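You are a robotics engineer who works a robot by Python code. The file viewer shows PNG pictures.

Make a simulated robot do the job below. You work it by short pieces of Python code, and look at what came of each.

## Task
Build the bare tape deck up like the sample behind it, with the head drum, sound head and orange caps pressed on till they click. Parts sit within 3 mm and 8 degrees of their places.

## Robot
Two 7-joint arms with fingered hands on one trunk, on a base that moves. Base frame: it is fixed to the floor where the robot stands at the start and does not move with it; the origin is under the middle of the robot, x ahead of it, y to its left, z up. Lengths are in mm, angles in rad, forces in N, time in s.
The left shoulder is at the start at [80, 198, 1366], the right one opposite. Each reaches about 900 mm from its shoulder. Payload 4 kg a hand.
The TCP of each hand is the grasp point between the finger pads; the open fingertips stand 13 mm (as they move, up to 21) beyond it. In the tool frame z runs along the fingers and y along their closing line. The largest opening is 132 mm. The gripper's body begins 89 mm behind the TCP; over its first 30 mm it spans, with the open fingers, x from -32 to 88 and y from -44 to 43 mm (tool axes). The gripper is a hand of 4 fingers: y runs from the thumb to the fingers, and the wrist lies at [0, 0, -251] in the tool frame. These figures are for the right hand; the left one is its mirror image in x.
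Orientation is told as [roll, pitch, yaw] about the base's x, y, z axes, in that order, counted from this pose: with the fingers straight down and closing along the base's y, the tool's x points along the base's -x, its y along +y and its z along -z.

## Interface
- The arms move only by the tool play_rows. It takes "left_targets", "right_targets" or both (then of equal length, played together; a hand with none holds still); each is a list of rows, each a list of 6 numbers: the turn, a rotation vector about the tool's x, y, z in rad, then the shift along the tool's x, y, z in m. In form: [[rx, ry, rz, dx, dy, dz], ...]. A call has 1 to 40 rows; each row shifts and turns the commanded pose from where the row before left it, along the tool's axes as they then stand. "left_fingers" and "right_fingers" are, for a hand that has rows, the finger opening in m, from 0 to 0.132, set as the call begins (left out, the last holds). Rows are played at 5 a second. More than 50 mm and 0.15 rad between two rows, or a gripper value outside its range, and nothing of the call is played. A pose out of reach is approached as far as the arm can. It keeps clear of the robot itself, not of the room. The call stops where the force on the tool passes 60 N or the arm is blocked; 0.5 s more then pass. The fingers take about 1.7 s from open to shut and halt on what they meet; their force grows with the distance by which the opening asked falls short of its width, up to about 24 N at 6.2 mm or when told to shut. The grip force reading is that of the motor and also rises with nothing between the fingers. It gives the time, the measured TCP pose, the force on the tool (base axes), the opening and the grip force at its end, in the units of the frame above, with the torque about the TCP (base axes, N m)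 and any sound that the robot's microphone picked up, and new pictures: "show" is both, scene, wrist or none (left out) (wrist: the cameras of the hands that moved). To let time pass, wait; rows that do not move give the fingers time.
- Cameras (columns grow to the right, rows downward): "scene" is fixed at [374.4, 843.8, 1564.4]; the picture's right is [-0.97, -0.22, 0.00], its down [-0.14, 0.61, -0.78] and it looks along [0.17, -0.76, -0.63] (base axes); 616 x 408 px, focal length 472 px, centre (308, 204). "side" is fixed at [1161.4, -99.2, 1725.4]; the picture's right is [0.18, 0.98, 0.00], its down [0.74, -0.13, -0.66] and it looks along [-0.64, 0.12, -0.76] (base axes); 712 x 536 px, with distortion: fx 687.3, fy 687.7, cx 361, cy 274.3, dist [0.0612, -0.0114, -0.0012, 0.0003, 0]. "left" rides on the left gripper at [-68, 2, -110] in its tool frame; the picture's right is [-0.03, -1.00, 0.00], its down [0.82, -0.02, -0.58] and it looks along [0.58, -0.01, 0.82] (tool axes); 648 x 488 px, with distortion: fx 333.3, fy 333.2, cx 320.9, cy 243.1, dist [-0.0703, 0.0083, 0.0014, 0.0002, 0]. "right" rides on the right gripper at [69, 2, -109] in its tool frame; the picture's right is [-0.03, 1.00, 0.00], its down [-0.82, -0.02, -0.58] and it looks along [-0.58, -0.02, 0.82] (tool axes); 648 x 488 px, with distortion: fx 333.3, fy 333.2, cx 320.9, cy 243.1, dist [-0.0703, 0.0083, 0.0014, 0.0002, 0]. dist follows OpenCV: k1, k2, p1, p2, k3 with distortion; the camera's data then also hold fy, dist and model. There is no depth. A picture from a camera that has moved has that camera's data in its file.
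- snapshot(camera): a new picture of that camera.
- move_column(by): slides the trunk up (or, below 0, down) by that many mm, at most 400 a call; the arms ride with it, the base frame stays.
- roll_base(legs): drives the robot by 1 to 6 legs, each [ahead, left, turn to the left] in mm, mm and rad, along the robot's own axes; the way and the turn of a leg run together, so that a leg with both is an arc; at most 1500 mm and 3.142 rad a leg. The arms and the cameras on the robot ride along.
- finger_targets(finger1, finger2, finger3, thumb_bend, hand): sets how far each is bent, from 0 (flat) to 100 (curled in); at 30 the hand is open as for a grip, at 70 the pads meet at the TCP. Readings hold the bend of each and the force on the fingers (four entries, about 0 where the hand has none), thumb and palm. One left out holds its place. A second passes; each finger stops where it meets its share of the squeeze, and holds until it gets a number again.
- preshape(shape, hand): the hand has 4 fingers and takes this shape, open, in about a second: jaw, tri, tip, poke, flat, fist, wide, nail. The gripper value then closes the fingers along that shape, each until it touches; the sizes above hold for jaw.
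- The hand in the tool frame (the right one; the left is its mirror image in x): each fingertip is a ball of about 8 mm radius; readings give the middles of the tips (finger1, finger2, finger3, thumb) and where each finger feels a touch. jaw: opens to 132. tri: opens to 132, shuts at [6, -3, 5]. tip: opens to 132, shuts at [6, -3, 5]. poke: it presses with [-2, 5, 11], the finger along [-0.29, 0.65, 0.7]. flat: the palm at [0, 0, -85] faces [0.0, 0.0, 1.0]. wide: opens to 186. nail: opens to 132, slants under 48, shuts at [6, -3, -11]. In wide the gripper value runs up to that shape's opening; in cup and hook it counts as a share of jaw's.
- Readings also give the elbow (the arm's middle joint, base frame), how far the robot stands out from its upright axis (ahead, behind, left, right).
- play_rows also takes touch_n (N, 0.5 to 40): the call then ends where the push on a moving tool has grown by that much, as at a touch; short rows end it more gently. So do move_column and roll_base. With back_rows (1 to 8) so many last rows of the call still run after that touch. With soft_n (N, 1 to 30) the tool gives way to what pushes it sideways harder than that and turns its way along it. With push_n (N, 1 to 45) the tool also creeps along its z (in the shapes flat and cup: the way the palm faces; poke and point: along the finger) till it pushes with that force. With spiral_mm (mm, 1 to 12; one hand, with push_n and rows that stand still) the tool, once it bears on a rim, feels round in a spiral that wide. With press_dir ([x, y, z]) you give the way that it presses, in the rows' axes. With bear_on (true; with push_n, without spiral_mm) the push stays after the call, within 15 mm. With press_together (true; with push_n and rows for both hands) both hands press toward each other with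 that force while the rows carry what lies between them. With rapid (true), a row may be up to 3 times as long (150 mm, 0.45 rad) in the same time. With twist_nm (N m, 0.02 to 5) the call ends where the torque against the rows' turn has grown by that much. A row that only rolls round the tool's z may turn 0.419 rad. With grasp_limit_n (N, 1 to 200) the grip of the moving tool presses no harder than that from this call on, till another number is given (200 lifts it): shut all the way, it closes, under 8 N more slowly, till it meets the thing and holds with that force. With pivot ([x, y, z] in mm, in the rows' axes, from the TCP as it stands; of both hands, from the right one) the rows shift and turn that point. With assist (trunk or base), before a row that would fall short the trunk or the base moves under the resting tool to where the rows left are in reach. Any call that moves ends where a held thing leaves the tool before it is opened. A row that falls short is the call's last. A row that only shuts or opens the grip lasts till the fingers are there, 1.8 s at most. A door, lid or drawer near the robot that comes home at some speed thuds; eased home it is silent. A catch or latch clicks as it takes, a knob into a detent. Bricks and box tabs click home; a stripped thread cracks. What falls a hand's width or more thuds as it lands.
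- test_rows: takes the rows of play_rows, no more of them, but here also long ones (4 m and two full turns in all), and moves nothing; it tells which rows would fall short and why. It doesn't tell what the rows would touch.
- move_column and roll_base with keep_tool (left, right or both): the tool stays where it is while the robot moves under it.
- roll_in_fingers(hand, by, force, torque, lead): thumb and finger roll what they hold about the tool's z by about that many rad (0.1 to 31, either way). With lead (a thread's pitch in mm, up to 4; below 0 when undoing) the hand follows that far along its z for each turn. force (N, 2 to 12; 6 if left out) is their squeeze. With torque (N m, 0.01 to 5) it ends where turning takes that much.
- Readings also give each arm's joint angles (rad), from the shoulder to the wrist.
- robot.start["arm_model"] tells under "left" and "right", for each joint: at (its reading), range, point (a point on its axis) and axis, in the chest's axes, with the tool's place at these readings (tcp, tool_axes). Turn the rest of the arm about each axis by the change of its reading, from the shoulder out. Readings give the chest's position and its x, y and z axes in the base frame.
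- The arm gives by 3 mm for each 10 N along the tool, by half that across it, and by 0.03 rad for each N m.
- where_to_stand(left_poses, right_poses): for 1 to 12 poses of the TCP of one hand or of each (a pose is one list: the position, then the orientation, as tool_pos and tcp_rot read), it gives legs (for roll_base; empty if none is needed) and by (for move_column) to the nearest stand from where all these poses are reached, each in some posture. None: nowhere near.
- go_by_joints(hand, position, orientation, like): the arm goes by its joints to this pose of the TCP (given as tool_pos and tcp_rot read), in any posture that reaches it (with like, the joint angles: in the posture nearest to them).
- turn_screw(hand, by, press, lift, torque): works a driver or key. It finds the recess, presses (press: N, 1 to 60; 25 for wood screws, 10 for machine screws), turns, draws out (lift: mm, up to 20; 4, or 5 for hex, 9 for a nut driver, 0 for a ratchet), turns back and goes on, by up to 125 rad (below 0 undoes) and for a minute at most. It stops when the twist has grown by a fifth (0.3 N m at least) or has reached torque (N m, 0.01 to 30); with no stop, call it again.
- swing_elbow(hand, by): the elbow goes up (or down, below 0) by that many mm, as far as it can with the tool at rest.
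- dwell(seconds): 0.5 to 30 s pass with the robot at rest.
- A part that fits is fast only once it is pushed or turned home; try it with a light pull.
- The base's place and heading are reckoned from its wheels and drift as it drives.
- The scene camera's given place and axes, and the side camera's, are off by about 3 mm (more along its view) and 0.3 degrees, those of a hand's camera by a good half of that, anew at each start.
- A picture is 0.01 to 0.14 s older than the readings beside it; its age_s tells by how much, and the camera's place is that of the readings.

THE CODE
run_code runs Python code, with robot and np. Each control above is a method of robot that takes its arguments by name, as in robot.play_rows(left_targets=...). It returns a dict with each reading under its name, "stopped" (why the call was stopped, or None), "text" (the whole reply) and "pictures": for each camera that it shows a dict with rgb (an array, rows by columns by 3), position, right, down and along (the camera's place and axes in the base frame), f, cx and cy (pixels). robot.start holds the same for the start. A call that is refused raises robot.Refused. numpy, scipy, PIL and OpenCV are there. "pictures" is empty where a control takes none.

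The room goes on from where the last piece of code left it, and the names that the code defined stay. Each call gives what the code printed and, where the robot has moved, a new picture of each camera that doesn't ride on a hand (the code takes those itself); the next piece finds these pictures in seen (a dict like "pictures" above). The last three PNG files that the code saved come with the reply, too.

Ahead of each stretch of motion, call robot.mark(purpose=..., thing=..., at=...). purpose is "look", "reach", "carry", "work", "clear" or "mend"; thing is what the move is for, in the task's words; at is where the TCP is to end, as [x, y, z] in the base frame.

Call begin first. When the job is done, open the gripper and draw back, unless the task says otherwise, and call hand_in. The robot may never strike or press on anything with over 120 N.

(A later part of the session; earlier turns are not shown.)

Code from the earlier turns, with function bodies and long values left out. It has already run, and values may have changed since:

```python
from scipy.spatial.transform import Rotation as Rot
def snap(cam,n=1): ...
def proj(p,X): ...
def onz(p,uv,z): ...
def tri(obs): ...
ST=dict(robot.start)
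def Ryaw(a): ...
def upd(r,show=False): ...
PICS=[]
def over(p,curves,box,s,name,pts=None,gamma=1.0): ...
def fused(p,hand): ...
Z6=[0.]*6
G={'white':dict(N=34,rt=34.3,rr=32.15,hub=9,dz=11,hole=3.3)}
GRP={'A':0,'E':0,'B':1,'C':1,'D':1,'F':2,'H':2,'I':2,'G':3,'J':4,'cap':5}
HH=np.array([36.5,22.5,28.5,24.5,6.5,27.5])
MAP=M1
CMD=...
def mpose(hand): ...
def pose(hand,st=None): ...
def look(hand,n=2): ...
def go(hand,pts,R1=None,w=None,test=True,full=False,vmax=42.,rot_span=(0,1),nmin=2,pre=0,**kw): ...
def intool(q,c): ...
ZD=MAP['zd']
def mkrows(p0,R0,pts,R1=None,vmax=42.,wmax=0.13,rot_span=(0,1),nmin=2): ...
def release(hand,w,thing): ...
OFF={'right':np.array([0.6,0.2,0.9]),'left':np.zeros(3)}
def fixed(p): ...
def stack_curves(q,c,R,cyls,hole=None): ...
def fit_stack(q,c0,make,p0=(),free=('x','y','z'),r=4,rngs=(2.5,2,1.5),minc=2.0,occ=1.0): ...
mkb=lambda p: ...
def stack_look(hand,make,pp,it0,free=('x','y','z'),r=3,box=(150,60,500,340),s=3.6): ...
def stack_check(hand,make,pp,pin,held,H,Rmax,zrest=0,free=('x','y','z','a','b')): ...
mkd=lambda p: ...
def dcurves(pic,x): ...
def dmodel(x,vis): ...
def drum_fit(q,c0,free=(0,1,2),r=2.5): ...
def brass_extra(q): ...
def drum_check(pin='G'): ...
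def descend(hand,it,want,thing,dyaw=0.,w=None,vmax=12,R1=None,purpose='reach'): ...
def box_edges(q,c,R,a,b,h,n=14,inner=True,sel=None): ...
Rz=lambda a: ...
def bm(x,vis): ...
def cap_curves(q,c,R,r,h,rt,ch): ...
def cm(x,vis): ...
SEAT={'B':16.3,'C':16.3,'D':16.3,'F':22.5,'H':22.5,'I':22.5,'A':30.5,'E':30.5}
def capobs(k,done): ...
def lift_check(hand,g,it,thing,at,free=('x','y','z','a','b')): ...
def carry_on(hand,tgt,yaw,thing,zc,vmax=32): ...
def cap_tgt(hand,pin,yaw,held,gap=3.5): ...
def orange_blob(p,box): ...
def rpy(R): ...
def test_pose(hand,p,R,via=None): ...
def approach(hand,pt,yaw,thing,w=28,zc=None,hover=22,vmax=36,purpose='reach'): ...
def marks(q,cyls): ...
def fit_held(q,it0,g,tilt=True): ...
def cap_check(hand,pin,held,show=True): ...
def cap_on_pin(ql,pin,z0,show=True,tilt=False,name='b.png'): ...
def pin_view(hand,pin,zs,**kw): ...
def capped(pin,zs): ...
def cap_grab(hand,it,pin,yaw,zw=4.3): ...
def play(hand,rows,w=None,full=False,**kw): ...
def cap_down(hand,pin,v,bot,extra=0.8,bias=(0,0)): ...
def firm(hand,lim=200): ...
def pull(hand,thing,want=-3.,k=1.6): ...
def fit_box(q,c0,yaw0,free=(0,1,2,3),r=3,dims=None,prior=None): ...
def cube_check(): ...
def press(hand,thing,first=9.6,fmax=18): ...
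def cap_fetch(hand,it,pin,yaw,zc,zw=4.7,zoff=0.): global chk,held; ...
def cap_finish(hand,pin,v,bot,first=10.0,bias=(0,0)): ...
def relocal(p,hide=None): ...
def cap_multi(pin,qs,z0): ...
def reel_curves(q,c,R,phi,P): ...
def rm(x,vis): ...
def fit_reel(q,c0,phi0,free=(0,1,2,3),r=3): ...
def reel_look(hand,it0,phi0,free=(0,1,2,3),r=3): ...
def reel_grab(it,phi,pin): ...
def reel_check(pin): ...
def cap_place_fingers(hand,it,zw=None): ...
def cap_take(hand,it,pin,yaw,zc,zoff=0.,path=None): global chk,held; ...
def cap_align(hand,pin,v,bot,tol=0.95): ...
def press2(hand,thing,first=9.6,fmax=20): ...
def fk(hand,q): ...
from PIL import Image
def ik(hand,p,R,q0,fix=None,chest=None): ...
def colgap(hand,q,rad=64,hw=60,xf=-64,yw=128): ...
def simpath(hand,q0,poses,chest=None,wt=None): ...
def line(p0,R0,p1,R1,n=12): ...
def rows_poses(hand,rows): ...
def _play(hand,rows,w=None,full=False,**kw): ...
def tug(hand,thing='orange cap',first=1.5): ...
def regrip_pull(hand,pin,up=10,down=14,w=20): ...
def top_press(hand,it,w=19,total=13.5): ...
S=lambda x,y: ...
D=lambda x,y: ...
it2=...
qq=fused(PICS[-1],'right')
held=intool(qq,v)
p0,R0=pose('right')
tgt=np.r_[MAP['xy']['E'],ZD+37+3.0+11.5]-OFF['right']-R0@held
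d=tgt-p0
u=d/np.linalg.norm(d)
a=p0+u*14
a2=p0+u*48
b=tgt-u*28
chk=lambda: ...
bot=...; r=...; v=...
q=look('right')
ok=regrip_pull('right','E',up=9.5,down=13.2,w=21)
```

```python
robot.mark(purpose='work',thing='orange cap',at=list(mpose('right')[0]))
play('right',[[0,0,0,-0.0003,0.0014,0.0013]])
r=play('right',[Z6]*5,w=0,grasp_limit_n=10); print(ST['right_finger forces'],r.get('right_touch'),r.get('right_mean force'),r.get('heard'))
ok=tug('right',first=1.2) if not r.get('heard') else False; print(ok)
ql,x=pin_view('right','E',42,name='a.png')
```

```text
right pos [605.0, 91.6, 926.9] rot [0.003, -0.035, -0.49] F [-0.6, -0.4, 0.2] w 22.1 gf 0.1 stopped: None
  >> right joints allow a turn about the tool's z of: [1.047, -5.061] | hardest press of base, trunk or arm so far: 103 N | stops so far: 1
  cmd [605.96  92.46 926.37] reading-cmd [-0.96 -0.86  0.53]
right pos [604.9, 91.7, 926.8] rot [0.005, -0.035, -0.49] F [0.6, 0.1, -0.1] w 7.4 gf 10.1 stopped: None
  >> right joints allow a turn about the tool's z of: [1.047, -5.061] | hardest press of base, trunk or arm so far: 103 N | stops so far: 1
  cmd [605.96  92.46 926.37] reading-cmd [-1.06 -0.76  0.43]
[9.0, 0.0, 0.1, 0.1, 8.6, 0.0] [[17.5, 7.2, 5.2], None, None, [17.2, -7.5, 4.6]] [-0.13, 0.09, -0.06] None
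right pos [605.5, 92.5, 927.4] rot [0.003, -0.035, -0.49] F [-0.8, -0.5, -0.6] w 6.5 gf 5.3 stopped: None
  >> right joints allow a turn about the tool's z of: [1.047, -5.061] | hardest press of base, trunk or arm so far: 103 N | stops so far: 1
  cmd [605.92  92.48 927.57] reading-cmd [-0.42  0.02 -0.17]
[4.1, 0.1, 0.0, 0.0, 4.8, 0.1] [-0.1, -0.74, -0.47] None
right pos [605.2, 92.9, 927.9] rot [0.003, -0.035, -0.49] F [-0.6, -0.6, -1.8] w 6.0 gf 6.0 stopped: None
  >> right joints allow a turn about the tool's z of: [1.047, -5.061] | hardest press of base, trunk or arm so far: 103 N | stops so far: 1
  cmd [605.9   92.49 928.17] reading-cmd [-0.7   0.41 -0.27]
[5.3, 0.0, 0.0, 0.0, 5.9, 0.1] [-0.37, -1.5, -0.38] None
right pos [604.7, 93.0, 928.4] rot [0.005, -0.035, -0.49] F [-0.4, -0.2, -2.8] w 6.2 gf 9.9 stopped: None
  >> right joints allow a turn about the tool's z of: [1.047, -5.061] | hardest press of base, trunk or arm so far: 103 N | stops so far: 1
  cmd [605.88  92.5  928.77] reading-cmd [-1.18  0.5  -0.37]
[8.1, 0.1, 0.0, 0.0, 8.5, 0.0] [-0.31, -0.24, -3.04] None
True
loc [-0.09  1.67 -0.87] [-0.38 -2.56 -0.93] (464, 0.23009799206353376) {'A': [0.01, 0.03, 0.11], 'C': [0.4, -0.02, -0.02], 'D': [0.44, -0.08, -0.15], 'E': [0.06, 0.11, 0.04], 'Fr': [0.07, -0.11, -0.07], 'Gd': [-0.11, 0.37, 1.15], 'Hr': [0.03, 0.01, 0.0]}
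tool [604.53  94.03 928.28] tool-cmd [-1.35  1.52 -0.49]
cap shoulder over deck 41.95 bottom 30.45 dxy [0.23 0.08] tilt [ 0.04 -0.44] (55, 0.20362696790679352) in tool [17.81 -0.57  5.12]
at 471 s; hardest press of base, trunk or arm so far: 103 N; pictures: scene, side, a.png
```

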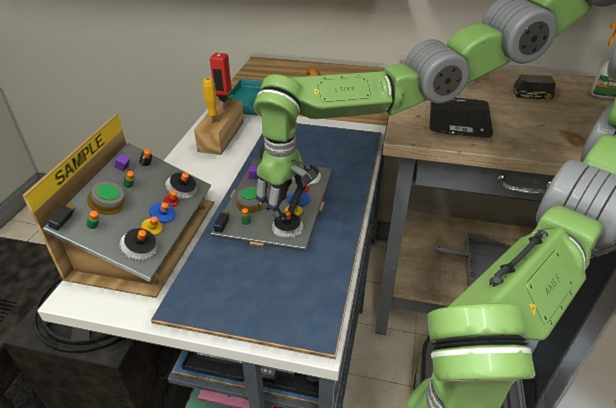

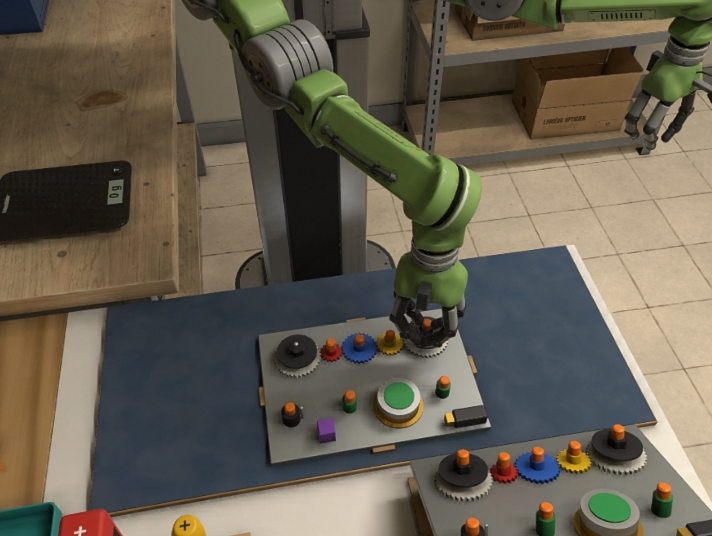

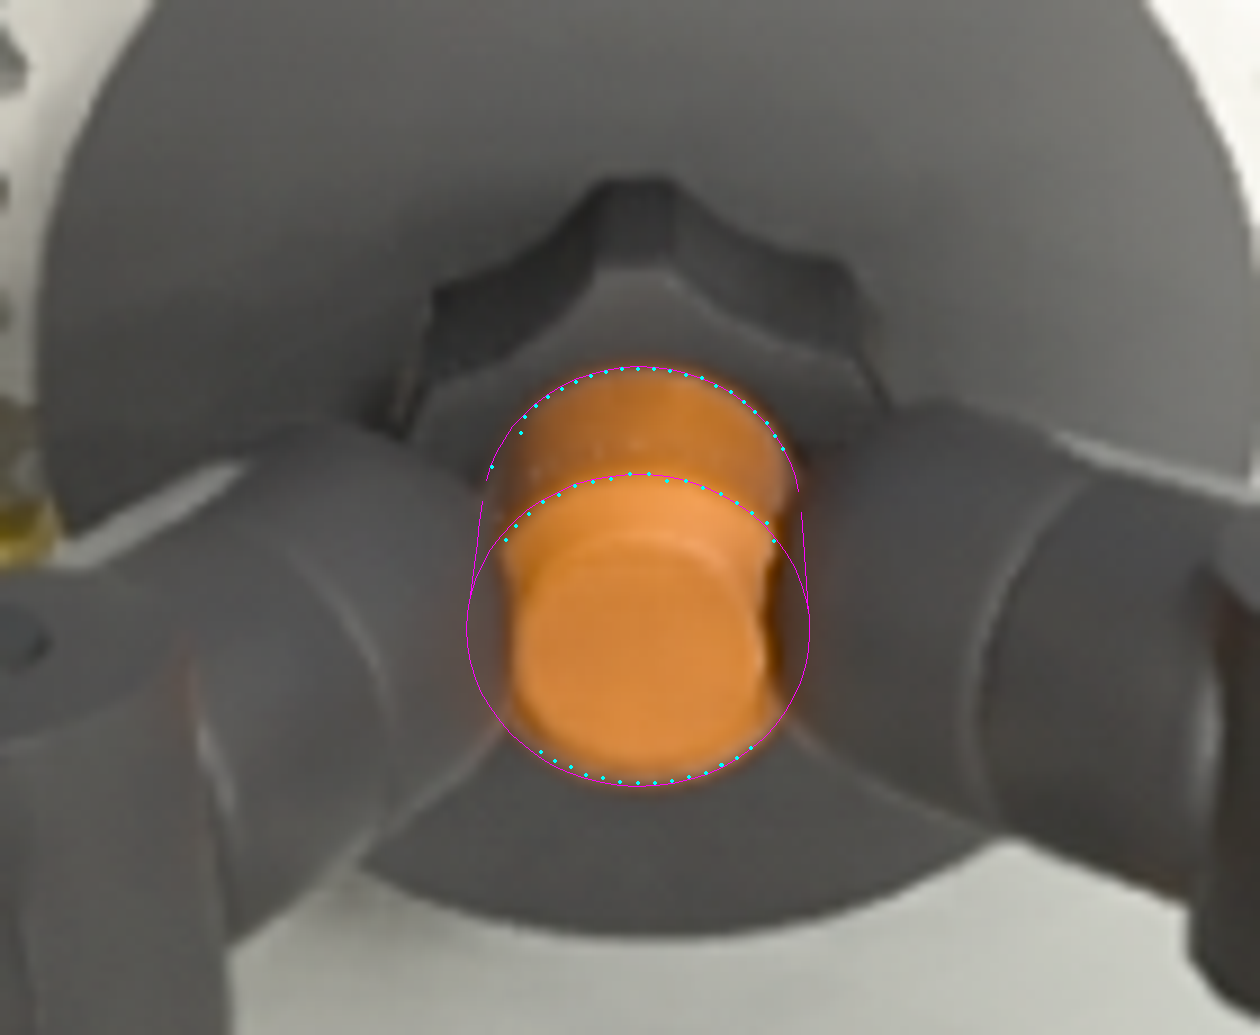

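```python
capped('E',42.0)
def boxd(X,lo,hi):
    d=np.maximum(np.maximum(np.array(lo)-X,X-np.array(hi)),0); n=np.linalg.norm(d,axis=-1)
    return n
def disc_pts(c,a,rad,hw):
    a=a/np.linalg.norm(a); u=np.cross(a,[0.3,0.2,1.]); u/=np.linalg.norm(u); w=np.cross(a,u); t=np.linspace(0,2*np.pi,16,endpoint=False)
    ring=np.outer(np.cos(t),u)+np.outer(np.sin(t),w)
    return np.vstack([c+a*s+rad*ring for s in (-hw,0,hw)])
def arm_model(hand,q,chest):
    P,A,t,Rt=fk(hand,q); P=P+chest; t=t+chest; sx=1 if hand=='right' else -1; T=lambda v:t+Rt@np.array(v,float)
    parts={}
    for j in (1,2,3): parts['j%d'%(j+1)]=(disc_pts(P[j],A[j],64,62),0)
    parts['up']=(np.vstack([np.linspace(P[1],P[2],4),np.linspace(P[2],P[3],4)]),62)
    parts['fore']=(np.linspace(P[4],P[5],6),56); parts['j6']=(P[5][None],72); parts['wrist']=(np.linspace(P[6],T([0,0,-125]),3),48)
    parts['cam']=(np.array([T([72*sx,0,-112]),T([50*sx,0,-125])]),20)
    parts['fing']=(np.array([T([x,y*s,z]) for x in (-18,18) for s in (-1,1) for y,z in ((36,-88),(52,-45),(42,-12))]),13)
    return parts
def env_clear(hand,q,chest,n=3):
    chest=np.array(chest,float); cx,cy=chest[:2]
    E={'column':([cx-260,cy-130,0],[cx-64,cy+130,1500]),'base':([cx-260,cy-250,0],[cx+260,cy+250,256]),'table':([423,-1200,0],[1200,415,872]),'deck':([530,-150,0],[750,160,926]),
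       'sample':([790,-60,0],[1100,420,1150]),'bench':([-950,-1000,0],[425,-258,892]),'benchtop':([-950,-1000,0],[330,-300,960]),'tools':([830,-400,0],[930,-150,1100])}
    o=[]
    for k,(X,r) in arm_model(hand,q,chest).items():
        for e,(lo,hi) in E.items():
            if e=='column' and k=='j2': continue
            o.append((round(float(boxd(X,lo,hi).min()-r)),k,e))
    return sorted(o)[:n]
RY=lambda a:Rot.from_rotvec([0,a,0]).as_matrix()
RZ=lambda a:Rot.from_rotvec([0,0,a]).as_matrix()
qR=np.array(ST['right_joint angles']); print(qR,robot.start['arm_model']['right']['range'])
for drop in (300,400,480):
    chest=np.array([-10,120,1363-drop]); cb=np.array([-37,67,265.])
    for nm,th,c in (('grip',60,cb),('drag',60,cb+[125,0,0]),('vert',0,cb+[125,0,0])):
        R=RY(np.radians(th))@Ryaw(0); tp=c-R@[-18,0,5]
        for q3 in (0.2,0.8):
            best=None
            for q5 in (2.5,1.0,-1.0,-2.5):
                for q6 in (1.8,-1.8):
                    q,e=ik('right',tp,R,[-0.9,0.0,q3,0.6,q5,q6,1.5],(2,q3),chest); q[4:]=(q[4:]+np.pi)%(2*np.pi)-np.pi
                    if e<0.5 and q[5]>0 and 0.03<q[3]<2.5: best=q; break
                if best is not None: break
            print(drop,nm,q3,None if best is None else (np.round(best,2),env_clear('right',best,chest)))
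```

```text
[-0.5   0.94  0.04  0.64  2.47  1.96  1.93] [[-1.8675, 1.8675], [-1.15192, 2.16421], [-0.45379, 1.65806], [0.03491, 2.56563], [-2.86234, 2.86234], [-2.86234, 2.86234], [-3.00197, 3.00197]]
300 grip 0.2 None
300 grip 0.8 None
300 drag 0.2 None
300 drag 0.8 None
300 vert 0.2 (array([-1.56, -0.43,  0.2 ,  1.13,  2.86,  1.06,  2.85]), [(13, 'fing', 'base'), (44, 'j4', 'bench'), (45, 'up', 'bench')])
300 vert 0.8 (array([-1.56, -0.64,  0.8 ,  0.59,  2.91,  0.88,  2.9 ]), [(13, 'fing', 'base'), (25, 'up', 'bench'), (26, 'j3', 'bench')])
400 grip 0.2 (array([-0.94, -0.3 ,  0.2 ,  0.97, -3.04,  2.02,  1.57]), [(5, 'fing', 'base'), (21, 'fing', 'column'), (42, 'wrist', 'base')])
400 grip 0.8 (array([-0.94, -0.47,  0.8 ,  0.36, -2.95,  1.83,  1.53]), [(5, 'fing', 'base'), (21, 'fing', 'column'), (30, 'j3', 'bench')])
400 drag 0.2 (array([-0.56,  0.  ,  0.2 ,  0.64,  2.83,  2.25,  1.18]), [(5, 'fing', 'base'), (42, 'wrist', 'base'), (50, 'j6', 'table')])
400 drag 0.8 None
400 vert 0.2 (array([-1.56, -0.61,  0.2 ,  1.64,  2.72,  1.46,  2.71]), [(-13, 'up', 'bench'), (0, 'j4', 'bench'), (13, 'fing', 'base')])
400 vert 0.8 (array([-1.56, -0.9 ,  0.8 ,  1.22,  2.77,  1.31,  2.77]), [(-14, 'up', 'bench'), (0, 'j3', 'bench'), (4, 'j4', 'bench')])
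480 grip 0.2 (array([-0.94, -0.47,  0.2 ,  1.44,  3.08,  2.35,  1.58]), [(5, 'fing', 'base'), (21, 'fing', 'column'), (22, 'j4', 'bench')])
480 grip 0.8 (array([-0.94, -0.73,  0.8 ,  0.98, -3.13,  2.2 ,  1.58]), [(1, 'j3', 'bench'), (5, 'fing', 'base'), (21, 'fing', 'column')])
480 drag 0.2 None
480 drag 0.8 (array([-0.56, -0.43,  0.8 ,  0.7 ,  2.58,  2.63,  1.01]), [(5, 'fing', 'base'), (42, 'wrist', 'base'), (50, 'j6', 'table')])
480 vert 0.2 (array([-1.56, -0.69,  0.2 ,  1.96,  2.59,  1.77,  2.59]), [(-37, 'up', 'bench'), (0, 'j4', 'bench'), (4, 'j4', 'benchtop')])
480 vert 0.8 (array([-1.56, -1.02,  0.8 ,  1.57,  2.66,  1.61,  2.65]), [(-27, 'up', 'bench'), (0, 'j3', 'bench'), (0, 'j4', 'bench')])
at 471 s; hardest press of base, trunk or arm so far: 103 N; pictures: none, as the robot has not moved
```

```python
RNG=np.array(robot.start['arm_model']['right']['range'])
def marg(q): return np.minimum(q-RNG[:,0],RNG[:,1]-q).min()
BY=185
for drop in (380,420):
    chest=np.array([-10,BY,1363-drop]); cb=np.array([-37,BY-53,265.])
    for nm,th,c in (('hover',60,cb+[45,0,75]),('grip',60,cb),('drag',60,cb+[115,-30,0]),('vert',0,cb+[115,-30,0]),('vertup',0,cb+[115,-30,60])):
        R=RY(np.radians(th))@Ryaw(0); tp=c-R@[-18,0,5]
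        for q3 in (0.0,0.4):
            q,e=ik('right',tp,R,[-0.9,-0.3,q3,0.9,1.4,-1.9,-1.0],(2,q3),chest)
            print(drop,nm,q3,np.round(q,2),'%.1f m%.2f'%(e,marg(q)),env_clear('right',q,chest))
```

```text
380 hover 0.0 [-0.76 -0.25  0.    1.37  1.67 -2.49  0.13] 0.0 m0.37 [(66, 'fing', 'column'), (80, 'fing', 'base'), (86, 'j3', 'column')]
380 hover 0.4 [-0.76 -0.43  0.4   1.1   1.6  -2.42  0.04] 0.0 m0.45 [(66, 'fing', 'column'), (80, 'fing', 'base'), (86, 'j3', 'column')]
380 grip 0.0 [-0.94 -0.15  0.    0.96  1.41 -1.95 -0.32] 0.0 m0.45 [(5, 'fing', 'base'), (21, 'fing', 'column'), (42, 'wrist', 'base')]
380 grip 0.4 [-0.94 -0.3   0.4   0.64  1.37 -1.88 -0.4 ] 0.0 m0.60 [(5, 'fing', 'base'), (21, 'fing', 'column'), (42, 'wrist', 'base')]
380 drag 0.0 [-0.48  0.08  0.    0.7   1.19 -2.19 -0.46] 0.0 m0.45 [(5, 'fing', 'base'), (42, 'wrist', 'base'), (60, 'j6', 'table')]
380 drag 0.4 [-0.48 -0.02  0.4   0.27  1.08 -2.01 -0.62] 0.0 m0.23 [(5, 'fing', 'base'), (42, 'wrist', 'base'), (60, 'j6', 'table')]
380 vert 0.0 [-1.65 -0.56  0.    1.71  0.38 -1.36  0.46] 0.0 m0.22 [(13, 'fing', 'base'), (30, 'j4', 'bench'), (35, 'up', 'bench')]
380 vert 0.4 [-1.65 -0.76  0.4   1.46  0.36 -1.3   0.44] 0.0 m0.22 [(13, 'fing', 'base'), (37, 'j4', 'bench'), (42, 'cam', 'column')]
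380 vertup 0.0 [-1.65 -0.64  0.    1.96  0.47 -1.57  0.54] 0.0 m0.22 [(6, 'j4', 'bench'), (12, 'up', 'bench'), (42, 'cam', 'column')]
380 vertup 0.4 [-1.65 -0.85  0.4   1.72  0.44 -1.52  0.52] 0.0 m0.22 [(12, 'j4', 'bench'), (17, 'up', 'bench'), (42, 'cam', 'column')]
420 hover 0.0 [-0.76 -0.31 -0.    1.57  2.68 -3.54  1.2 ] 0.0 m-0.68 [(66, 'fing', 'column'), (80, 'fing', 'base'), (86, 'j3', 'column')]
420 hover 0.4 [-0.76 -0.5   0.4   1.31  1.82 -2.65  0.32] 0.0 m0.22 [(66, 'fing', 'column'), (80, 'fing', 'base'), (86, 'j3', 'column')]
420 grip 0.0 [-0.94 -0.26  0.    1.24  1.52 -2.13 -0.1 ] 0.0 m0.45 [(5, 'fing', 'base'), (21, 'fing', 'column'), (42, 'wrist', 'base')]
420 grip 0.4 [-0.94 -0.44  0.4   0.96  1.48 -2.07 -0.17] 0.0 m0.72 [(5, 'fing', 'base'), (21, 'fing', 'column'), (42, 'wrist', 'base')]
420 drag 0.0 [-0.48 -0.06  0.    1.06  1.46 -2.55 -0.12] 0.0 m0.32 [(5, 'fing', 'base'), (42, 'wrist', 'base'), (60, 'j6', 'table')]
420 drag 0.4 [-0.48 -0.22  0.4   0.75  1.36 -2.43 -0.24] 0.0 m0.44 [(5, 'fing', 'base'), (42, 'wrist', 'base'), (60, 'j6', 'table')]
420 vert 0.0 [-1.65 -0.62  0.    1.88  0.44 -1.5   0.51] 0.0 m0.22 [(13, 'fing', 'base'), (13, 'j4', 'bench'), (19, 'up', 'bench')]
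420 vert 0.4 [-1.65 -0.82  0.4   1.64  0.42 -1.44  0.49] 0.0 m0.22 [(13, 'fing', 'base'), (19, 'j4', 'bench'), (25, 'up', 'bench')]
420 vertup 0.0 [-1.65 -0.68  0.    2.11  0.53 -1.72  0.61] 0.0 m0.22 [(0, 'j4', 'bench'), (1, 'up', 'bench'), (38, 'j4', 'benchtop')]
420 vertup 0.4 [-1.65 -0.89  0.4   1.88  0.5  -1.66  0.58] 0.0 m0.22 [(0, 'j4', 'bench'), (5, 'up', 'bench'), (42, 'cam', 'column')]
at 471 s; hardest press of base, trunk or arm so far: 103 N; pictures: none, as the robot has not moved
```

```python
BY=230; chest=np.array([-10,BY,1363.]); p0,R0=pose('right'); p0=p0+[0,BY,50]
def poly_poses(p0,R0,pts,R1,n=8):
    pts=[np.array(p0,float)]+[np.array(p,float) for p in pts]; P=np.vstack([np.linspace(a,b,n,endpoint=False) for a,b in zip(pts[:-1],pts[1:])]+[pts[-1][None]])
    s=np.r_[0,np.cumsum(np.linalg.norm(np.diff(P,axis=0),axis=1))]; s/=s[-1]; rv=Rot.from_matrix(R0.T@R1).as_rotvec()
    return [(p,R0@Rot.from_rotvec(rv*k).as_matrix()) for p,k in zip(P,s)]
q0=simpath('right',qR,line(pose('right')[0],R0,pose('right')[0]+[0,0,50],R0))[-1]
for end,yaw in (([270,BY+110,800],-10),([250,BY+90,760],-10),([250,BY+90,760],20)):
    Q=simpath('right',q0,poly_poses(p0,R0,[[400,BY+100,975],[315,BY+105,930],end],Ryaw(np.radians(yaw))),chest=chest)
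    print(end,np.round(Q[-1],2),'margin %.2f'%min(marg(q) for q in Q),min(env_clear('right',q,chest,1)[0] for q in Q))
    for drop in (380,):
        R=RY(np.radians(60))@Ryaw(0); tp=np.array([-37,BY-53,265.])+[50,0,90+drop]-R@[-18,0,5]
        for q3 in (0.3,0.6):
            qh,e=ik('right',tp,R,[-0.9,-0.3,q3,0.9,1.4,-1.9,-1.0],(2,q3),chest)
            QQ=np.linspace(Q[-1],qh,21); T=np.array([fk('right',q)[2]+chest for q in QQ]); d=tp-T[0]; d/=np.linalg.norm(d)
            dev=np.linalg.norm((T-T[0])-np.outer((T-T[0])@d,d),axis=1).max()
            print('   ',np.round(qh,2),'%.2f'%e,min(env_clear('right',q,chest,1)[0] for q in QQ),'dev %.0f'%dev,'lowest %.0f'%T[:,2].min(),'ends',T[0,2].round(),T[-1,2].round(),'max x %.0f'%T[:,0].max())
```

```text
[270, 340, 800] [-0.99 -0.07  0.27  1.54  2.39  2.16  1.99] margin 0.04 (84, 'j3', 'column')
    [-0.75 -0.41  0.3   1.25  1.71 -2.55  0.18] 0.00 (-13, 'fing', 'table') dev 178 lowest 753 ends 803.0 753.0 max x 474
    [-0.75 -0.54  0.6   1.02  1.62 -2.45  0.06] 0.00 (-13, 'fing', 'table') dev 164 lowest 753 ends 803.0 753.0 max x 475
[250, 320, 760] [-1.01 -0.11  0.18  1.56  2.48  1.99  2.1 ] margin 0.04 (84, 'j3', 'column')
    [-0.75 -0.41  0.3   1.25  1.71 -2.55  0.18] 0.00 (-13, 'fing', 'table') dev 206 lowest 753 ends 763.0 753.0 max x 445
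    [-0.75 -0.54  0.6   1.02  1.62 -2.45  0.06] 0.00 (-13, 'fing', 'table') dev 189 lowest 753 ends 763.0 753.0 max x 447
[250, 320, 760] [-1.01 -0.17  0.29  1.49  2.49  1.97  1.59] margin 0.07 (84, 'j3', 'column')
    [-0.75 -0.41  0.3   1.25  1.71 -2.55  0.18] 0.00 (-13, 'fing', 'table') dev 207 lowest 753 ends 763.0 753.0 max x 443
    [-0.75 -0.54  0.6   1.02  1.62 -2.45  0.06] 0.00 (-13, 'fing', 'table') dev 190 lowest 753 ends 763.0 753.0 max x 445
at 471 s; hardest press of base, trunk or arm so far: 103 N; pictures: none, as the robot has not moved
```

```python
def jcheck(qa,qb,chest,hand='right'):
    QQ=np.linspace(qa,qb,25); T=np.array([fk(hand,q)[2]+chest for q in QQ]); d=T[-1]-T[0]; d/=np.linalg.norm(d)
    dev=np.linalg.norm((T-T[0])-np.outer((T-T[0])@d,d),axis=1).max()
    return '%s dev %.0f sink %.0f max x %.0f end %s'%(min(env_clear(hand,q,chest,1)[0] for q in QQ),dev,min(T[0,2],T[-1,2])-T[:,2].min(),T[:,0].max(),T[-1].round())
Q=simpath('right',q0,poly_poses(p0,R0,[[400,BY+100,975],[300,BY+105,935],[280,BY+105,860]],Ryaw(np.radians(0))),chest=chest)
print(np.round(Q[-1],2),[round(marg(q),2) for q in Q[::3]],min(env_clear('right',q,chest,1)[0] for q in Q))
print(np.round(Q[::3],2))
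R=RY(np.radians(60))@Ryaw(0); tp=np.array([-37,BY-53,265.])+[50,0,90+380]-R@[-18,0,5]
qh,e=ik('right',tp,R,[-0.9,-0.3,0.5,0.9,1.4,-1.9,-1.0],(2,0.5),chest)
for qm in ([-1.0,-0.25,0.3,0.5,1.9,-0.5,0.9],[-1.0,-0.3,0.35,0.6,1.9,-0.6,0.9],[-0.95,-0.3,0.35,0.7,1.8,-0.8,0.7]):
    print(qm); print('  ',jcheck(Q[-1],qm,chest)); print('  ',jcheck(qm,qh,chest))
```

```text
[-0.96 -0.15  0.49  1.56  2.21  2.42  1.61] [np.float64(0.57), np.float64(0.28), np.float64(0.1), np.float64(0.06), np.float64(0.07), np.float64(0.09), np.float64(0.22), np.float64(0.35)] (84, 'j3', 'column')
[[-0.53  0.75  0.28  0.82  2.27  2.3   1.71]
 [-0.6   0.4   0.56  1.03  2.07  2.58  1.48]
 [-0.7   0.09  0.81  1.14  1.92  2.76  1.32]
 [-0.78 -0.07  0.9   1.23  1.88  2.8   1.3 ]
 [-0.85 -0.16  0.88  1.33  1.9   2.79  1.33]
 [-0.92 -0.23  0.84  1.43  1.92  2.77  1.38]
 [-0.94 -0.19  0.68  1.51  2.03  2.65  1.47]
 [-0.95 -0.16  0.56  1.55  2.14  2.51  1.55]]
[-1.0, -0.25, 0.3, 0.5, 1.9, -0.5, 0.9]
   (-13, 'fing', 'table') dev 188 sink 0 max x 422 end [128. 314. 572.]
   (39, 'fing', 'column') dev 114 sink 0 max x 128 end [  8. 177. 753.]
[-1.0, -0.3, 0.35, 0.6, 1.9, -0.6, 0.9]
   (-13, 'fing', 'table') dev 184 sink 0 max x 430 end [129. 351. 612.]
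   (41, 'fing', 'column') dev 100 sink 0 max x 129 end [  8. 177. 753.]
[-0.95, -0.3, 0.35, 0.7, 1.8, -0.8, 0.7]
   (-13, 'fing', 'table') dev 184 sink 0 max x 454 end [121. 378. 649.]
   (46, 'fing', 'column') dev 75 sink 0 max x 121 end [  8. 177. 753.]
at 471 s; hardest press of base, trunk or arm so far: 103 N; pictures: none, as the robot has not moved
```

```python
def jscore(qa,qb,chest,n=13):
    QQ=np.linspace(qa,qb,n); T=np.array([fk('right',q)[2]+chest for q in QQ]); d=T[-1]-T[0]; d/=np.linalg.norm(d)
    dev=np.linalg.norm((T-T[0])-np.outer((T-T[0])@d,d),axis=1).max(); sink=min(T[0,2],T[-1,2])-T[:,2].min()
    return min(env_clear('right',q,chest,1)[0][0] for q in QQ),dev,sink,np.linalg.norm(np.diff(T,axis=0),axis=1).sum()
rs=np.random.RandomState(0); res=[]
for i in range(260):
    qm=np.array([rs.uniform(-1.25,-0.85),rs.uniform(-0.45,-0.1),rs.uniform(0.2,0.55),rs.uniform(0.4,1.1),rs.uniform(2.0,2.75),rs.choice([-1,1])*rs.uniform(0.4,0.9),rs.uniform(0.9,1.6)])
    a=jscore(Q[-1],qm,chest); b=jscore(qm,qh,chest)
    res.append((min(a[0],b[0],66)-max(0,max(a[1],b[1])-140)-max(0,max(a[2],b[2])-25)-0.03*(a[3]+b[3]),qm,a,b))
res.sort(key=lambda x:-x[0])
for s,qm,a,b in res[:5]: print(round(s),np.round(qm,2),np.round(a),np.round(b),(fk('right',qm)[2]+chest).round())
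```

```text
-1 [-1.25 -0.34  0.28  0.75  2.55 -0.46  0.93] [ 29. 135.   0. 424.] [ 29. 145.   0. 422.] [120. 379. 648.]
-6 [-1.22 -0.35  0.52  0.63  2.73 -0.65  1.6 ] [ 19. 140.  10. 408.] [ 38. 122.   0. 436.] [147. 460. 739.]
-13 [-1.21 -0.41  0.48  0.47  2.72 -0.67  1.28] [ 32. 143.   4. 439.] [ 23. 150.   0. 416.] [109. 357. 646.]
-14 [-1.22 -0.44  0.49  0.94  2.65 -0.64  1.46] [ 12. 136.  26. 408.] [ 39. 100.   0. 425.] [149. 477. 819.]
-21 [-1.17 -0.26  0.3   0.61  2.44 -0.4   1.  ] [ 13. 142.   0. 437.] [ 36. 147.   0. 441.] [147. 375. 619.]
at 471 s; hardest press of base, trunk or arm so far: 103 N; pictures: none, as the robot has not moved
```

```python
sd=snap('side',2); SDq=fixed(sd)
print('rack legs',onz(SDq,np.array([427.,181]),0).round(),onz(SDq,np.array([642.,155]),0).round(),'wall foot',onz(SDq,np.array([385.,126]),0).round())
for BX in (-210,-260):
    chest=np.array([BX,BY,1363.]); p0,R0=pose('right'); p0=p0+[BX+10,BY,50]
    R=RY(np.radians(60))@Ryaw(0); tp=np.array([BX-27,BY-53,265.])+[50,0,90+380]-R@[-18,0,5]
    qh,e=ik('right',tp,R,[-0.9,-0.3,0.5,0.9,1.4,-1.9,-1.0],(2,0.5),chest)
    print(BX,'direct',jcheck(q0,qh,chest))
    for end in ([330,110,850],[290,110,800]):
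        e_=np.array(end)+[BX+10,BY,0]
        Q=simpath('right',q0,poly_poses(p0,R0,[p0*0.5+e_*0.5+[-30,0,30],e_],Ryaw(np.radians(0))),chest=chest)
        print(end,np.round(Q[-1],2),'margin %.2f'%min(marg(q) for q in Q),min(env_clear('right',q,chest,1)[0] for q in Q),jcheck(Q[-1],qh,chest))
```

```text
rack legs [[-707.  488.    0.]] [[-702. 1333.    0.]] wall foot [[-1059.   399.     0.]]
-210 direct (47, 'fing', 'table') dev 242 sink 0 max x 534 end [-192.  177.  753.]
[330, 110, 850] [-0.87 -0.04  0.46  1.42  2.28  2.32  1.58] margin 0.26 (85, 'j3', 'column') (71, 'fing', 'column') dev 174 sink 0 max x 334 end [-192.  177.  753.]
[290, 110, 800] [-0.95 -0.07  0.34  1.45  2.41  2.13  1.79] margin 0.33 (85, 'j3', 'column') (69, 'fing', 'column') dev 177 sink 0 max x 288 end [-192.  177.  753.]
-260 direct (47, 'fing', 'table') dev 242 sink 0 max x 484 end [-242.  177.  753.]
[330, 110, 850] [-0.87 -0.04  0.46  1.42  2.28  2.32  1.58] margin 0.26 (85, 'j3', 'column') (71, 'fing', 'column') dev 174 sink 0 max x 284 end [-242.  177.  753.]
[290, 110, 800] [-0.95 -0.07  0.34  1.45  2.41  2.13  1.79] margin 0.33 (85, 'j3', 'column') (69, 'fing', 'column') dev 177 sink 0 max x 238 end [-242.  177.  753.]
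at 471 s; hardest press of base, trunk or arm so far: 103 N; pictures: none, as the robot has not moved
```

```python
release('right',22,'orange cap')
p0=pose('right')[0]; robot.mark(purpose='clear',thing='orange cap',at=list(p0+[0,0,50]))
r=go('right',[p0+[0,0,20],p0+[0,0,50]],vmax=18); print(r.get('heard'))
robot.mark(purpose='mend',thing='orange cap',at=list(p0+[-200,230,50]))
r=upd(robot.roll_base(legs=[[-200,230,0]],touch_n=25))
def rep(r): print('\n'.join(l for l in r['text'].split('\n') if not any(k in l for k in ('finger','bend','shape','torque','width','grasp'))))
rep(r)
sc=snap('scene',2)
```

```text
right pos [603.6, 93.0, 931.3] rot [0.003, -0.035, -0.49] F [-0.3, 0.6, -0.2] w 22.4 gf 0.0 stopped: None
  >> right joints allow a turn about the tool's z of: [1.047, -5.061] | hardest press of base, trunk or arm so far: 103 N | stops so far: 1
  cmd [605.88  92.5  928.77] reading-cmd [-2.28  0.5   2.53]
right pos [605.5, 92.2, 978.9] rot [0.004, -0.037, -0.492] F [-0.1, -1.1, 0.7] w 22.7 gf 0.1 stopped: None
  >> right joints allow a turn about the tool's z of: [1.222, -4.887] | hardest press of base, trunk or arm so far: 103 N | stops so far: 1
  cmd [605.88  92.5  978.77] reading-cmd [-0.38 -0.3   0.13]
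None
time_s: 479.9
left_tool_pos: [87.6, 795.4, 965.4]
left_tcp_rot: [-0.002, 0.002, 0.426]
left_contact_force: [-0.6, 0.8, 0.7]
left_joint angles: [1.042, -0.272, 1.569, 0.483, 0.796, -2.229, 1.754]
left_elbow: [-69.5, 532.3, 1187.1]
right_tool_pos: [404.0, 313.7, 979.8]
right_tcp_rot: [0.004, -0.036, -0.496]
right_contact_force: [0.1, 0.0, -0.5]
right_joint angles: [-0.503, 0.906, 0.161, 0.698, 2.36, 2.164, 1.806]
right_elbow: [126.5, 168.8, 1209.9]
trunk travel left (down, up): [-772.0, 68.0]
robot x, y, heading: [-214.0, 224.0, 0.002]
stands out: [670.0, 275.0, 638.0, 287.0]
chest position: [-212.9, 228.3, 1362.3]
chest axes: [[1.0, -0.0055, -0.0019], [0.0055, 1.0, -0.0023], [0.0019, 0.0023, 1.0]]
hardest press of base, trunk or arm so far: 103 N
stops so far: 1
at 480 s; hardest press of base, trunk or arm so far: 103 N; pictures: scene, side
```

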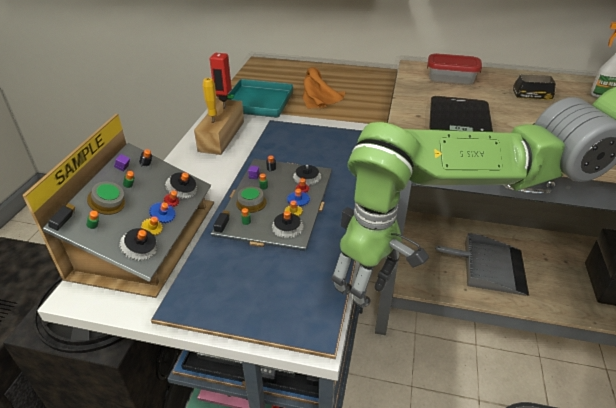

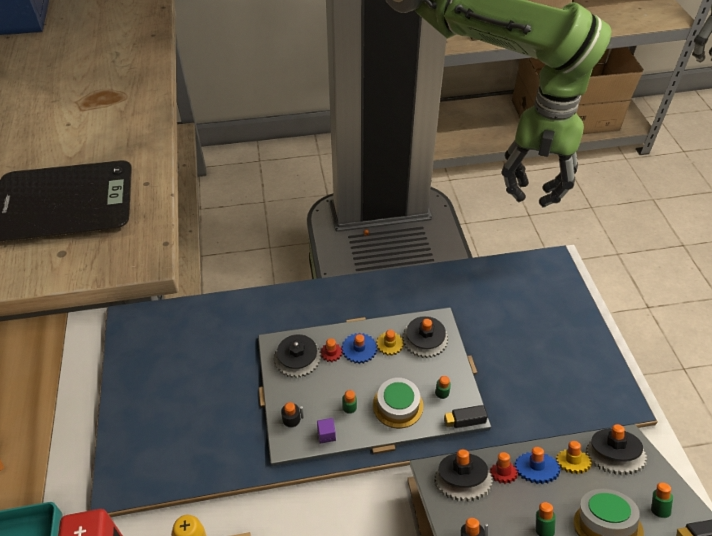

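```python
sd=snap('side',4); SDq=fixed(sd)
uv,wt=orange_blob(sd,(359,225,374,239)); print(uv,wt,[onz(SDq,uv,z).round(1) for z in (255,263,271)])
Image.fromarray(np.clip(sd['rgb'],0,255).astype(np.uint8)).crop((326,202,406,262)).resize((1280,960),Image.BICUBIC).save('a.png')
```

```text
[366.01 231.62] 988.0 [array([[-245.4,  168.8,  255. ]]), array([[-237.8,  167.3,  263. ]]), array([[-230.2,  165.8,  271. ]])]
at 480 s; hardest press of base, trunk or arm so far: 103 N; pictures: a.png
```

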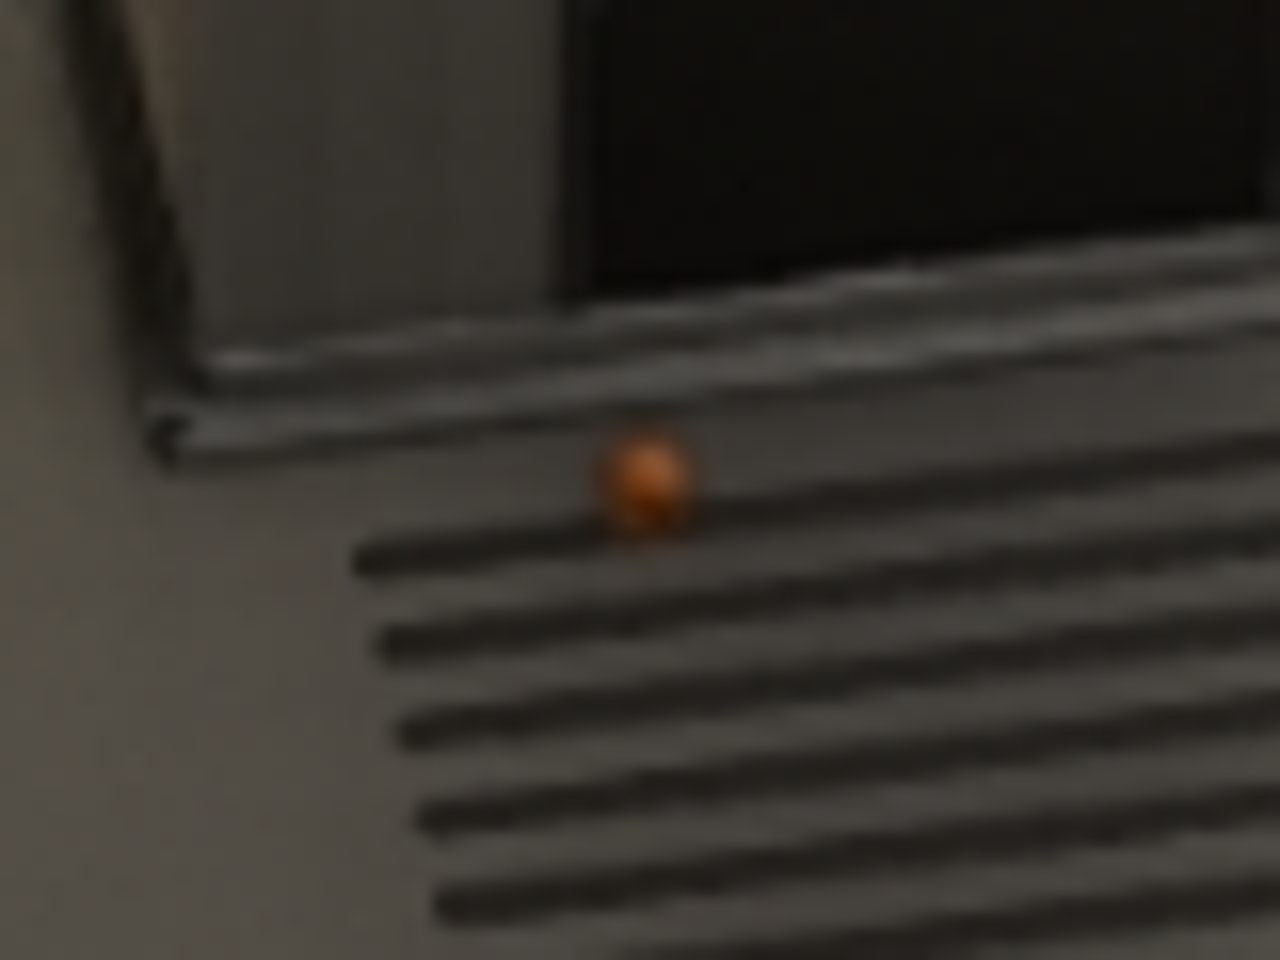

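```python
CMD['right']=list(mpose('right')); CMD['left']=list(mpose('left'))
chest=np.array(ST['chest position']); capB=np.array([-238,167.3,263.])
p0,R0=pose('right'); e_=np.array([330,110,850.])+[chest[0]+10,chest[1],0]
R60=RY(np.radians(60))@Ryaw(0); hov=capB+[50,0,92+380]-R60@[-18,0,5]
robot.mark(purpose='mend',thing='orange cap',at=list(hov))
rows=mkrows(p0,R0,[p0*0.5+e_*0.5+[-30,0,30],e_],Ryaw(0),vmax=45)
Q=simpath('right',ST['right_joint angles'],rows_poses('right',rows)); print('margin %.2f'%min(marg(q) for q in Q),min(env_clear('right',q,chest,1)[0] for q in Q),np.round(Q[-1],2))
r=go('right',[p0*0.5+e_*0.5+[-30,0,30],e_],Ryaw(0),vmax=45,w=32)
chest=np.array(ST['chest position']); qn=np.array(ST['right_joint angles']); print(qn)
qh,e=ik('right',hov,R60,[-0.9,-0.3,0.5,0.9,1.4,-1.9,-1.0],(2,0.5),chest); print(np.round(qh,2),e,jcheck(qn,qh,chest))
print(test_pose('right',hov,R60))
```

```text
margin 0.27 (86, 'j3', 'column') [-0.88 -0.01  0.45  1.4   2.29  2.32  1.59]
right pos [128.2, 337.4, 849.8] rot [0.002, 0.0, -0.003] F [1.2, 0.0, 0.1] w 33.1 gf 0.1 stopped: None
  >> right joints allow a turn about the tool's z of: [1.396, -4.712] | hardest press of base, trunk or arm so far: 103 N | stops so far: 1
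  cmd [127.1 338.3 850. ] reading-cmd [ 1.1 -0.9 -0.2]
[-0.87 -0.01  0.44  1.41  2.29  2.32  1.59]
[-0.71 -0.5   0.5   1.11  1.66 -2.53  0.11] 3.681633086216607e-05 (74, 'fing', 'column') dev 166 sink 0 max x 334 end [-193.  167.  753.]
every row is in reach
at 484 s; hardest press of base, trunk or arm so far: 103 N; pictures: scene, side
```

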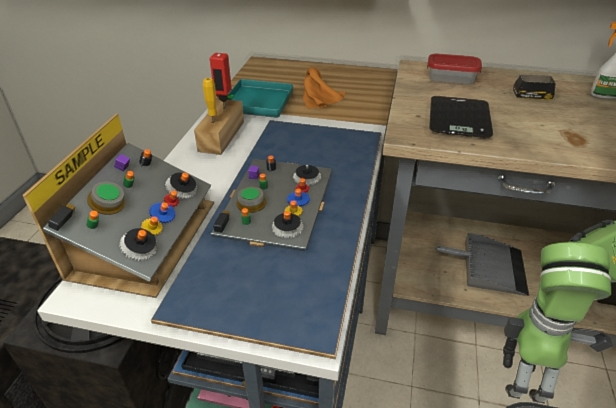

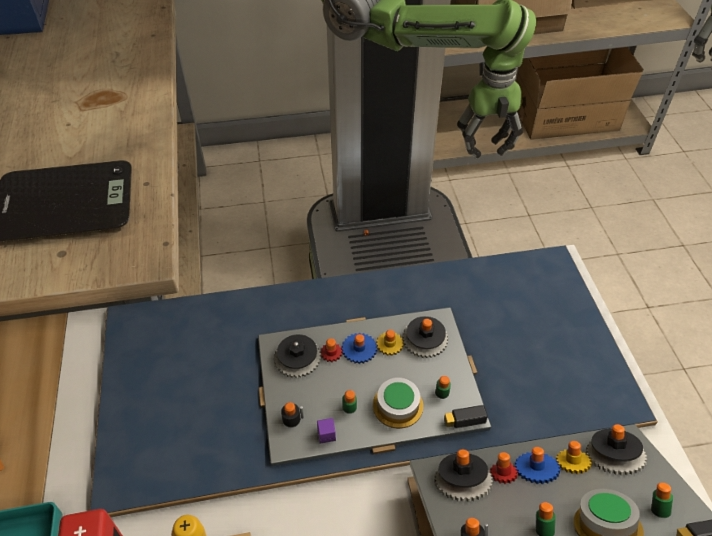

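```python
r=upd(robot.go_by_joints(hand='right',position=[float(x) for x in hov],orientation=[float(x) for x in rpy(R60)],like=[float(x) for x in qh]))
rep(r); CMD['right']=[hov.copy(),R60.copy()]
print(env_clear('right',ST['right_joint angles'],ST['chest position']),mpose('right')[0]-hov)
q=fused(look('right'),'right'); over(q,[],(0,0,648,488),2,'a.png',gamma=0.7); print(proj(q,capB[None]))
```

```text
time_s: 489.6
left_tool_pos: [87.7, 795.0, 965.4]
left_tcp_rot: [-0.002, 0.002, 0.426]
left_contact_force: [0.4, -0.3, 0.6]
left_joint angles: [1.04, -0.26, 1.532, 0.51, 0.798, -2.232, 1.758]
left_elbow: [-65.9, 533.1, 1190.2]
right_tool_pos: [-192.4, 165.8, 754.7]
right_tcp_rot: [-0.002, 1.049, 0.0]
right_contact_force: [0.4, 1.0, 0.3]
right_joint angles: [-0.717, -0.651, 0.955, 0.66, 1.473, -2.309, -0.136]
right_elbow: [-151.2, 14.7, 1084.0]
trunk travel left (down, up): [-772.0, 68.0]
robot x, y, heading: [-213.9, 223.9, 0.002]
stands out: [389.0, 275.0, 637.0, 347.0]
chest position: [-214.8, 225.8, 1366.1]
chest axes: [[1.0, -0.0055, -0.0007], [0.0055, 1.0, -0.0011], [0.0008, 0.0011, 1.0]]
hardest press of base, trunk or arm so far: 103 N
stops so far: 1
[(74, 'fing', 'column'), (83, 'j3', 'column'), (83, 'j4', 'column')] [ 0.27 -1.5   1.61]
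[[326.81 332.1 ]]
at 490 s; hardest press of base, trunk or arm so far: 103 N; pictures: scene, side, a.png
```

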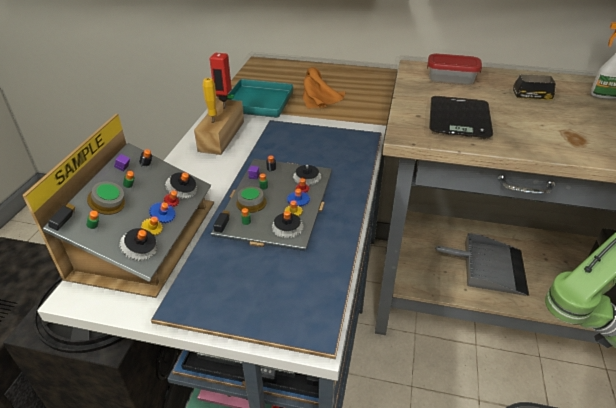

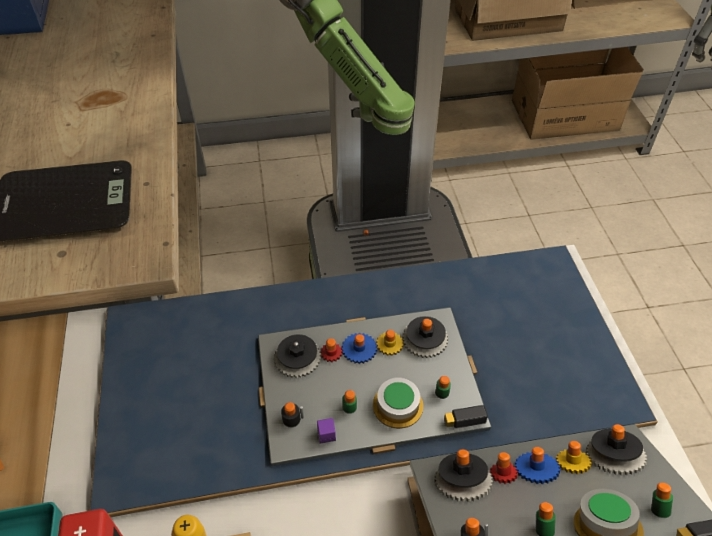

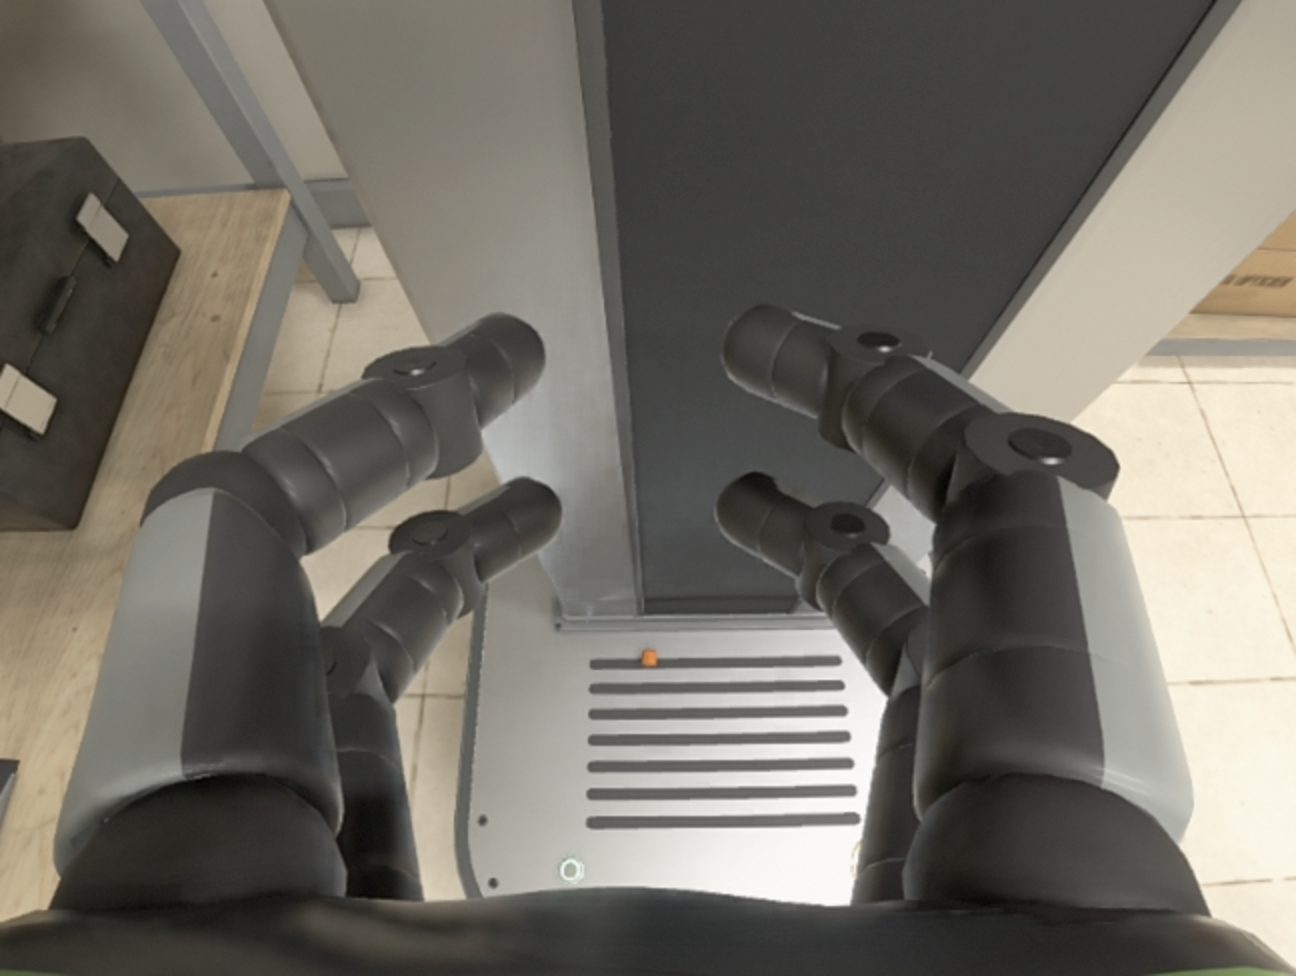

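```python
uvh,wt=orange_blob(q,(315,319,335,339)); X,res=tri([(q,uvh),(SDq,uv)]); print(X,res)
qa_=q; uva_=uvh
for drop in (380,400):
    ch=np.array(ST['chest position'])-[0,0,drop]; p_=pose('right')[0]-[0,0,drop]; g=X+[0,0,2]-R60@[-18,0,5]
    Q=simpath('right',ST['right_joint angles'],poly_poses(p_,R60,[g,g+[120,80,0]],R60),chest=ch); print(drop,np.round(Q[8],2),np.round(Q[-1],2),'margin %.2f'%min(marg(q_) for q_ in Q),env_clear('right',Q[8],ch))
robot.mark(purpose='mend',thing='orange cap',at=list(hov-[0,0,385]))
r=upd(robot.move_column(by=-385)); rep(r); CMD['right'][0]=hov-[0,0,385]; CMD['left']=list(mpose('left'))
q=fused(look('right',3),'right'); over(q,[],(0,0,648,488),2,'a.png',gamma=0.7); u0=proj(q,X[None])[0]; print(u0)
over(q,[],(int(u0[0])-50,int(u0[1])-45,int(u0[0])+50,int(u0[1])+35),12,'b.png',gamma=0.8)
```

```text
[-244.94  165.88  256.35] [array([1.5, 0.4]), array([-0.9, -0.1])]
380 [-0.9  -0.23  0.42  0.48  1.32 -1.84 -0.49] [-0.77  0.4  -0.15  0.43  1.26 -1.91 -0.51] margin 0.21 [(-1, 'fing', 'base'), (32, 'fing', 'column'), (36, 'wrist', 'base')]
400 [-0.9  -0.36  0.56  0.55  1.36 -1.92 -0.4 ] [-0.77  0.36  0.03  0.26  1.25 -1.88 -0.53] margin 0.23 [(-1, 'fing', 'base'), (32, 'fing', 'column'), (36, 'wrist', 'base')]
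time_s: 494.8
left_tool_pos: [87.2, 793.9, 582.3]
left_tcp_rot: [-0.002, 0.002, 0.426]
left_contact_force: [0.1, -0.5, -0.1]
left_joint angles: [1.04, -0.258, 1.518, 0.524, 0.801, -2.238, 1.763]
left_elbow: [-68.5, 533.8, 804.9]
right_tool_pos: [-193.4, 166.3, 368.8]
right_tcp_rot: [-0.002, 1.049, 0.0]
right_contact_force: [0.2, 0.7, -0.2]
right_joint angles: [-0.721, -0.639, 0.922, 0.689, 1.48, -2.314, -0.126]
right_elbow: [-150.6, 13.0, 695.0]
trunk travel left (down, up): [-391.0, 449.0]
robot x, y, heading: [-213.9, 223.9, 0.002]
stands out: [390.0, 275.0, 637.0, 347.0]
chest position: [-214.7, 225.8, 982.2]
chest axes: [[1.0, -0.0055, -0.0007], [0.0055, 1.0, -0.001], [0.0007, 0.001, 1.0]]
hardest press of base, trunk or arm so far: 103 N
stops so far: 1
[320.29 235.23]
at 495 s; hardest press of base, trunk or arm so far: 103 N; pictures: scene, side, a.png, b.png
```

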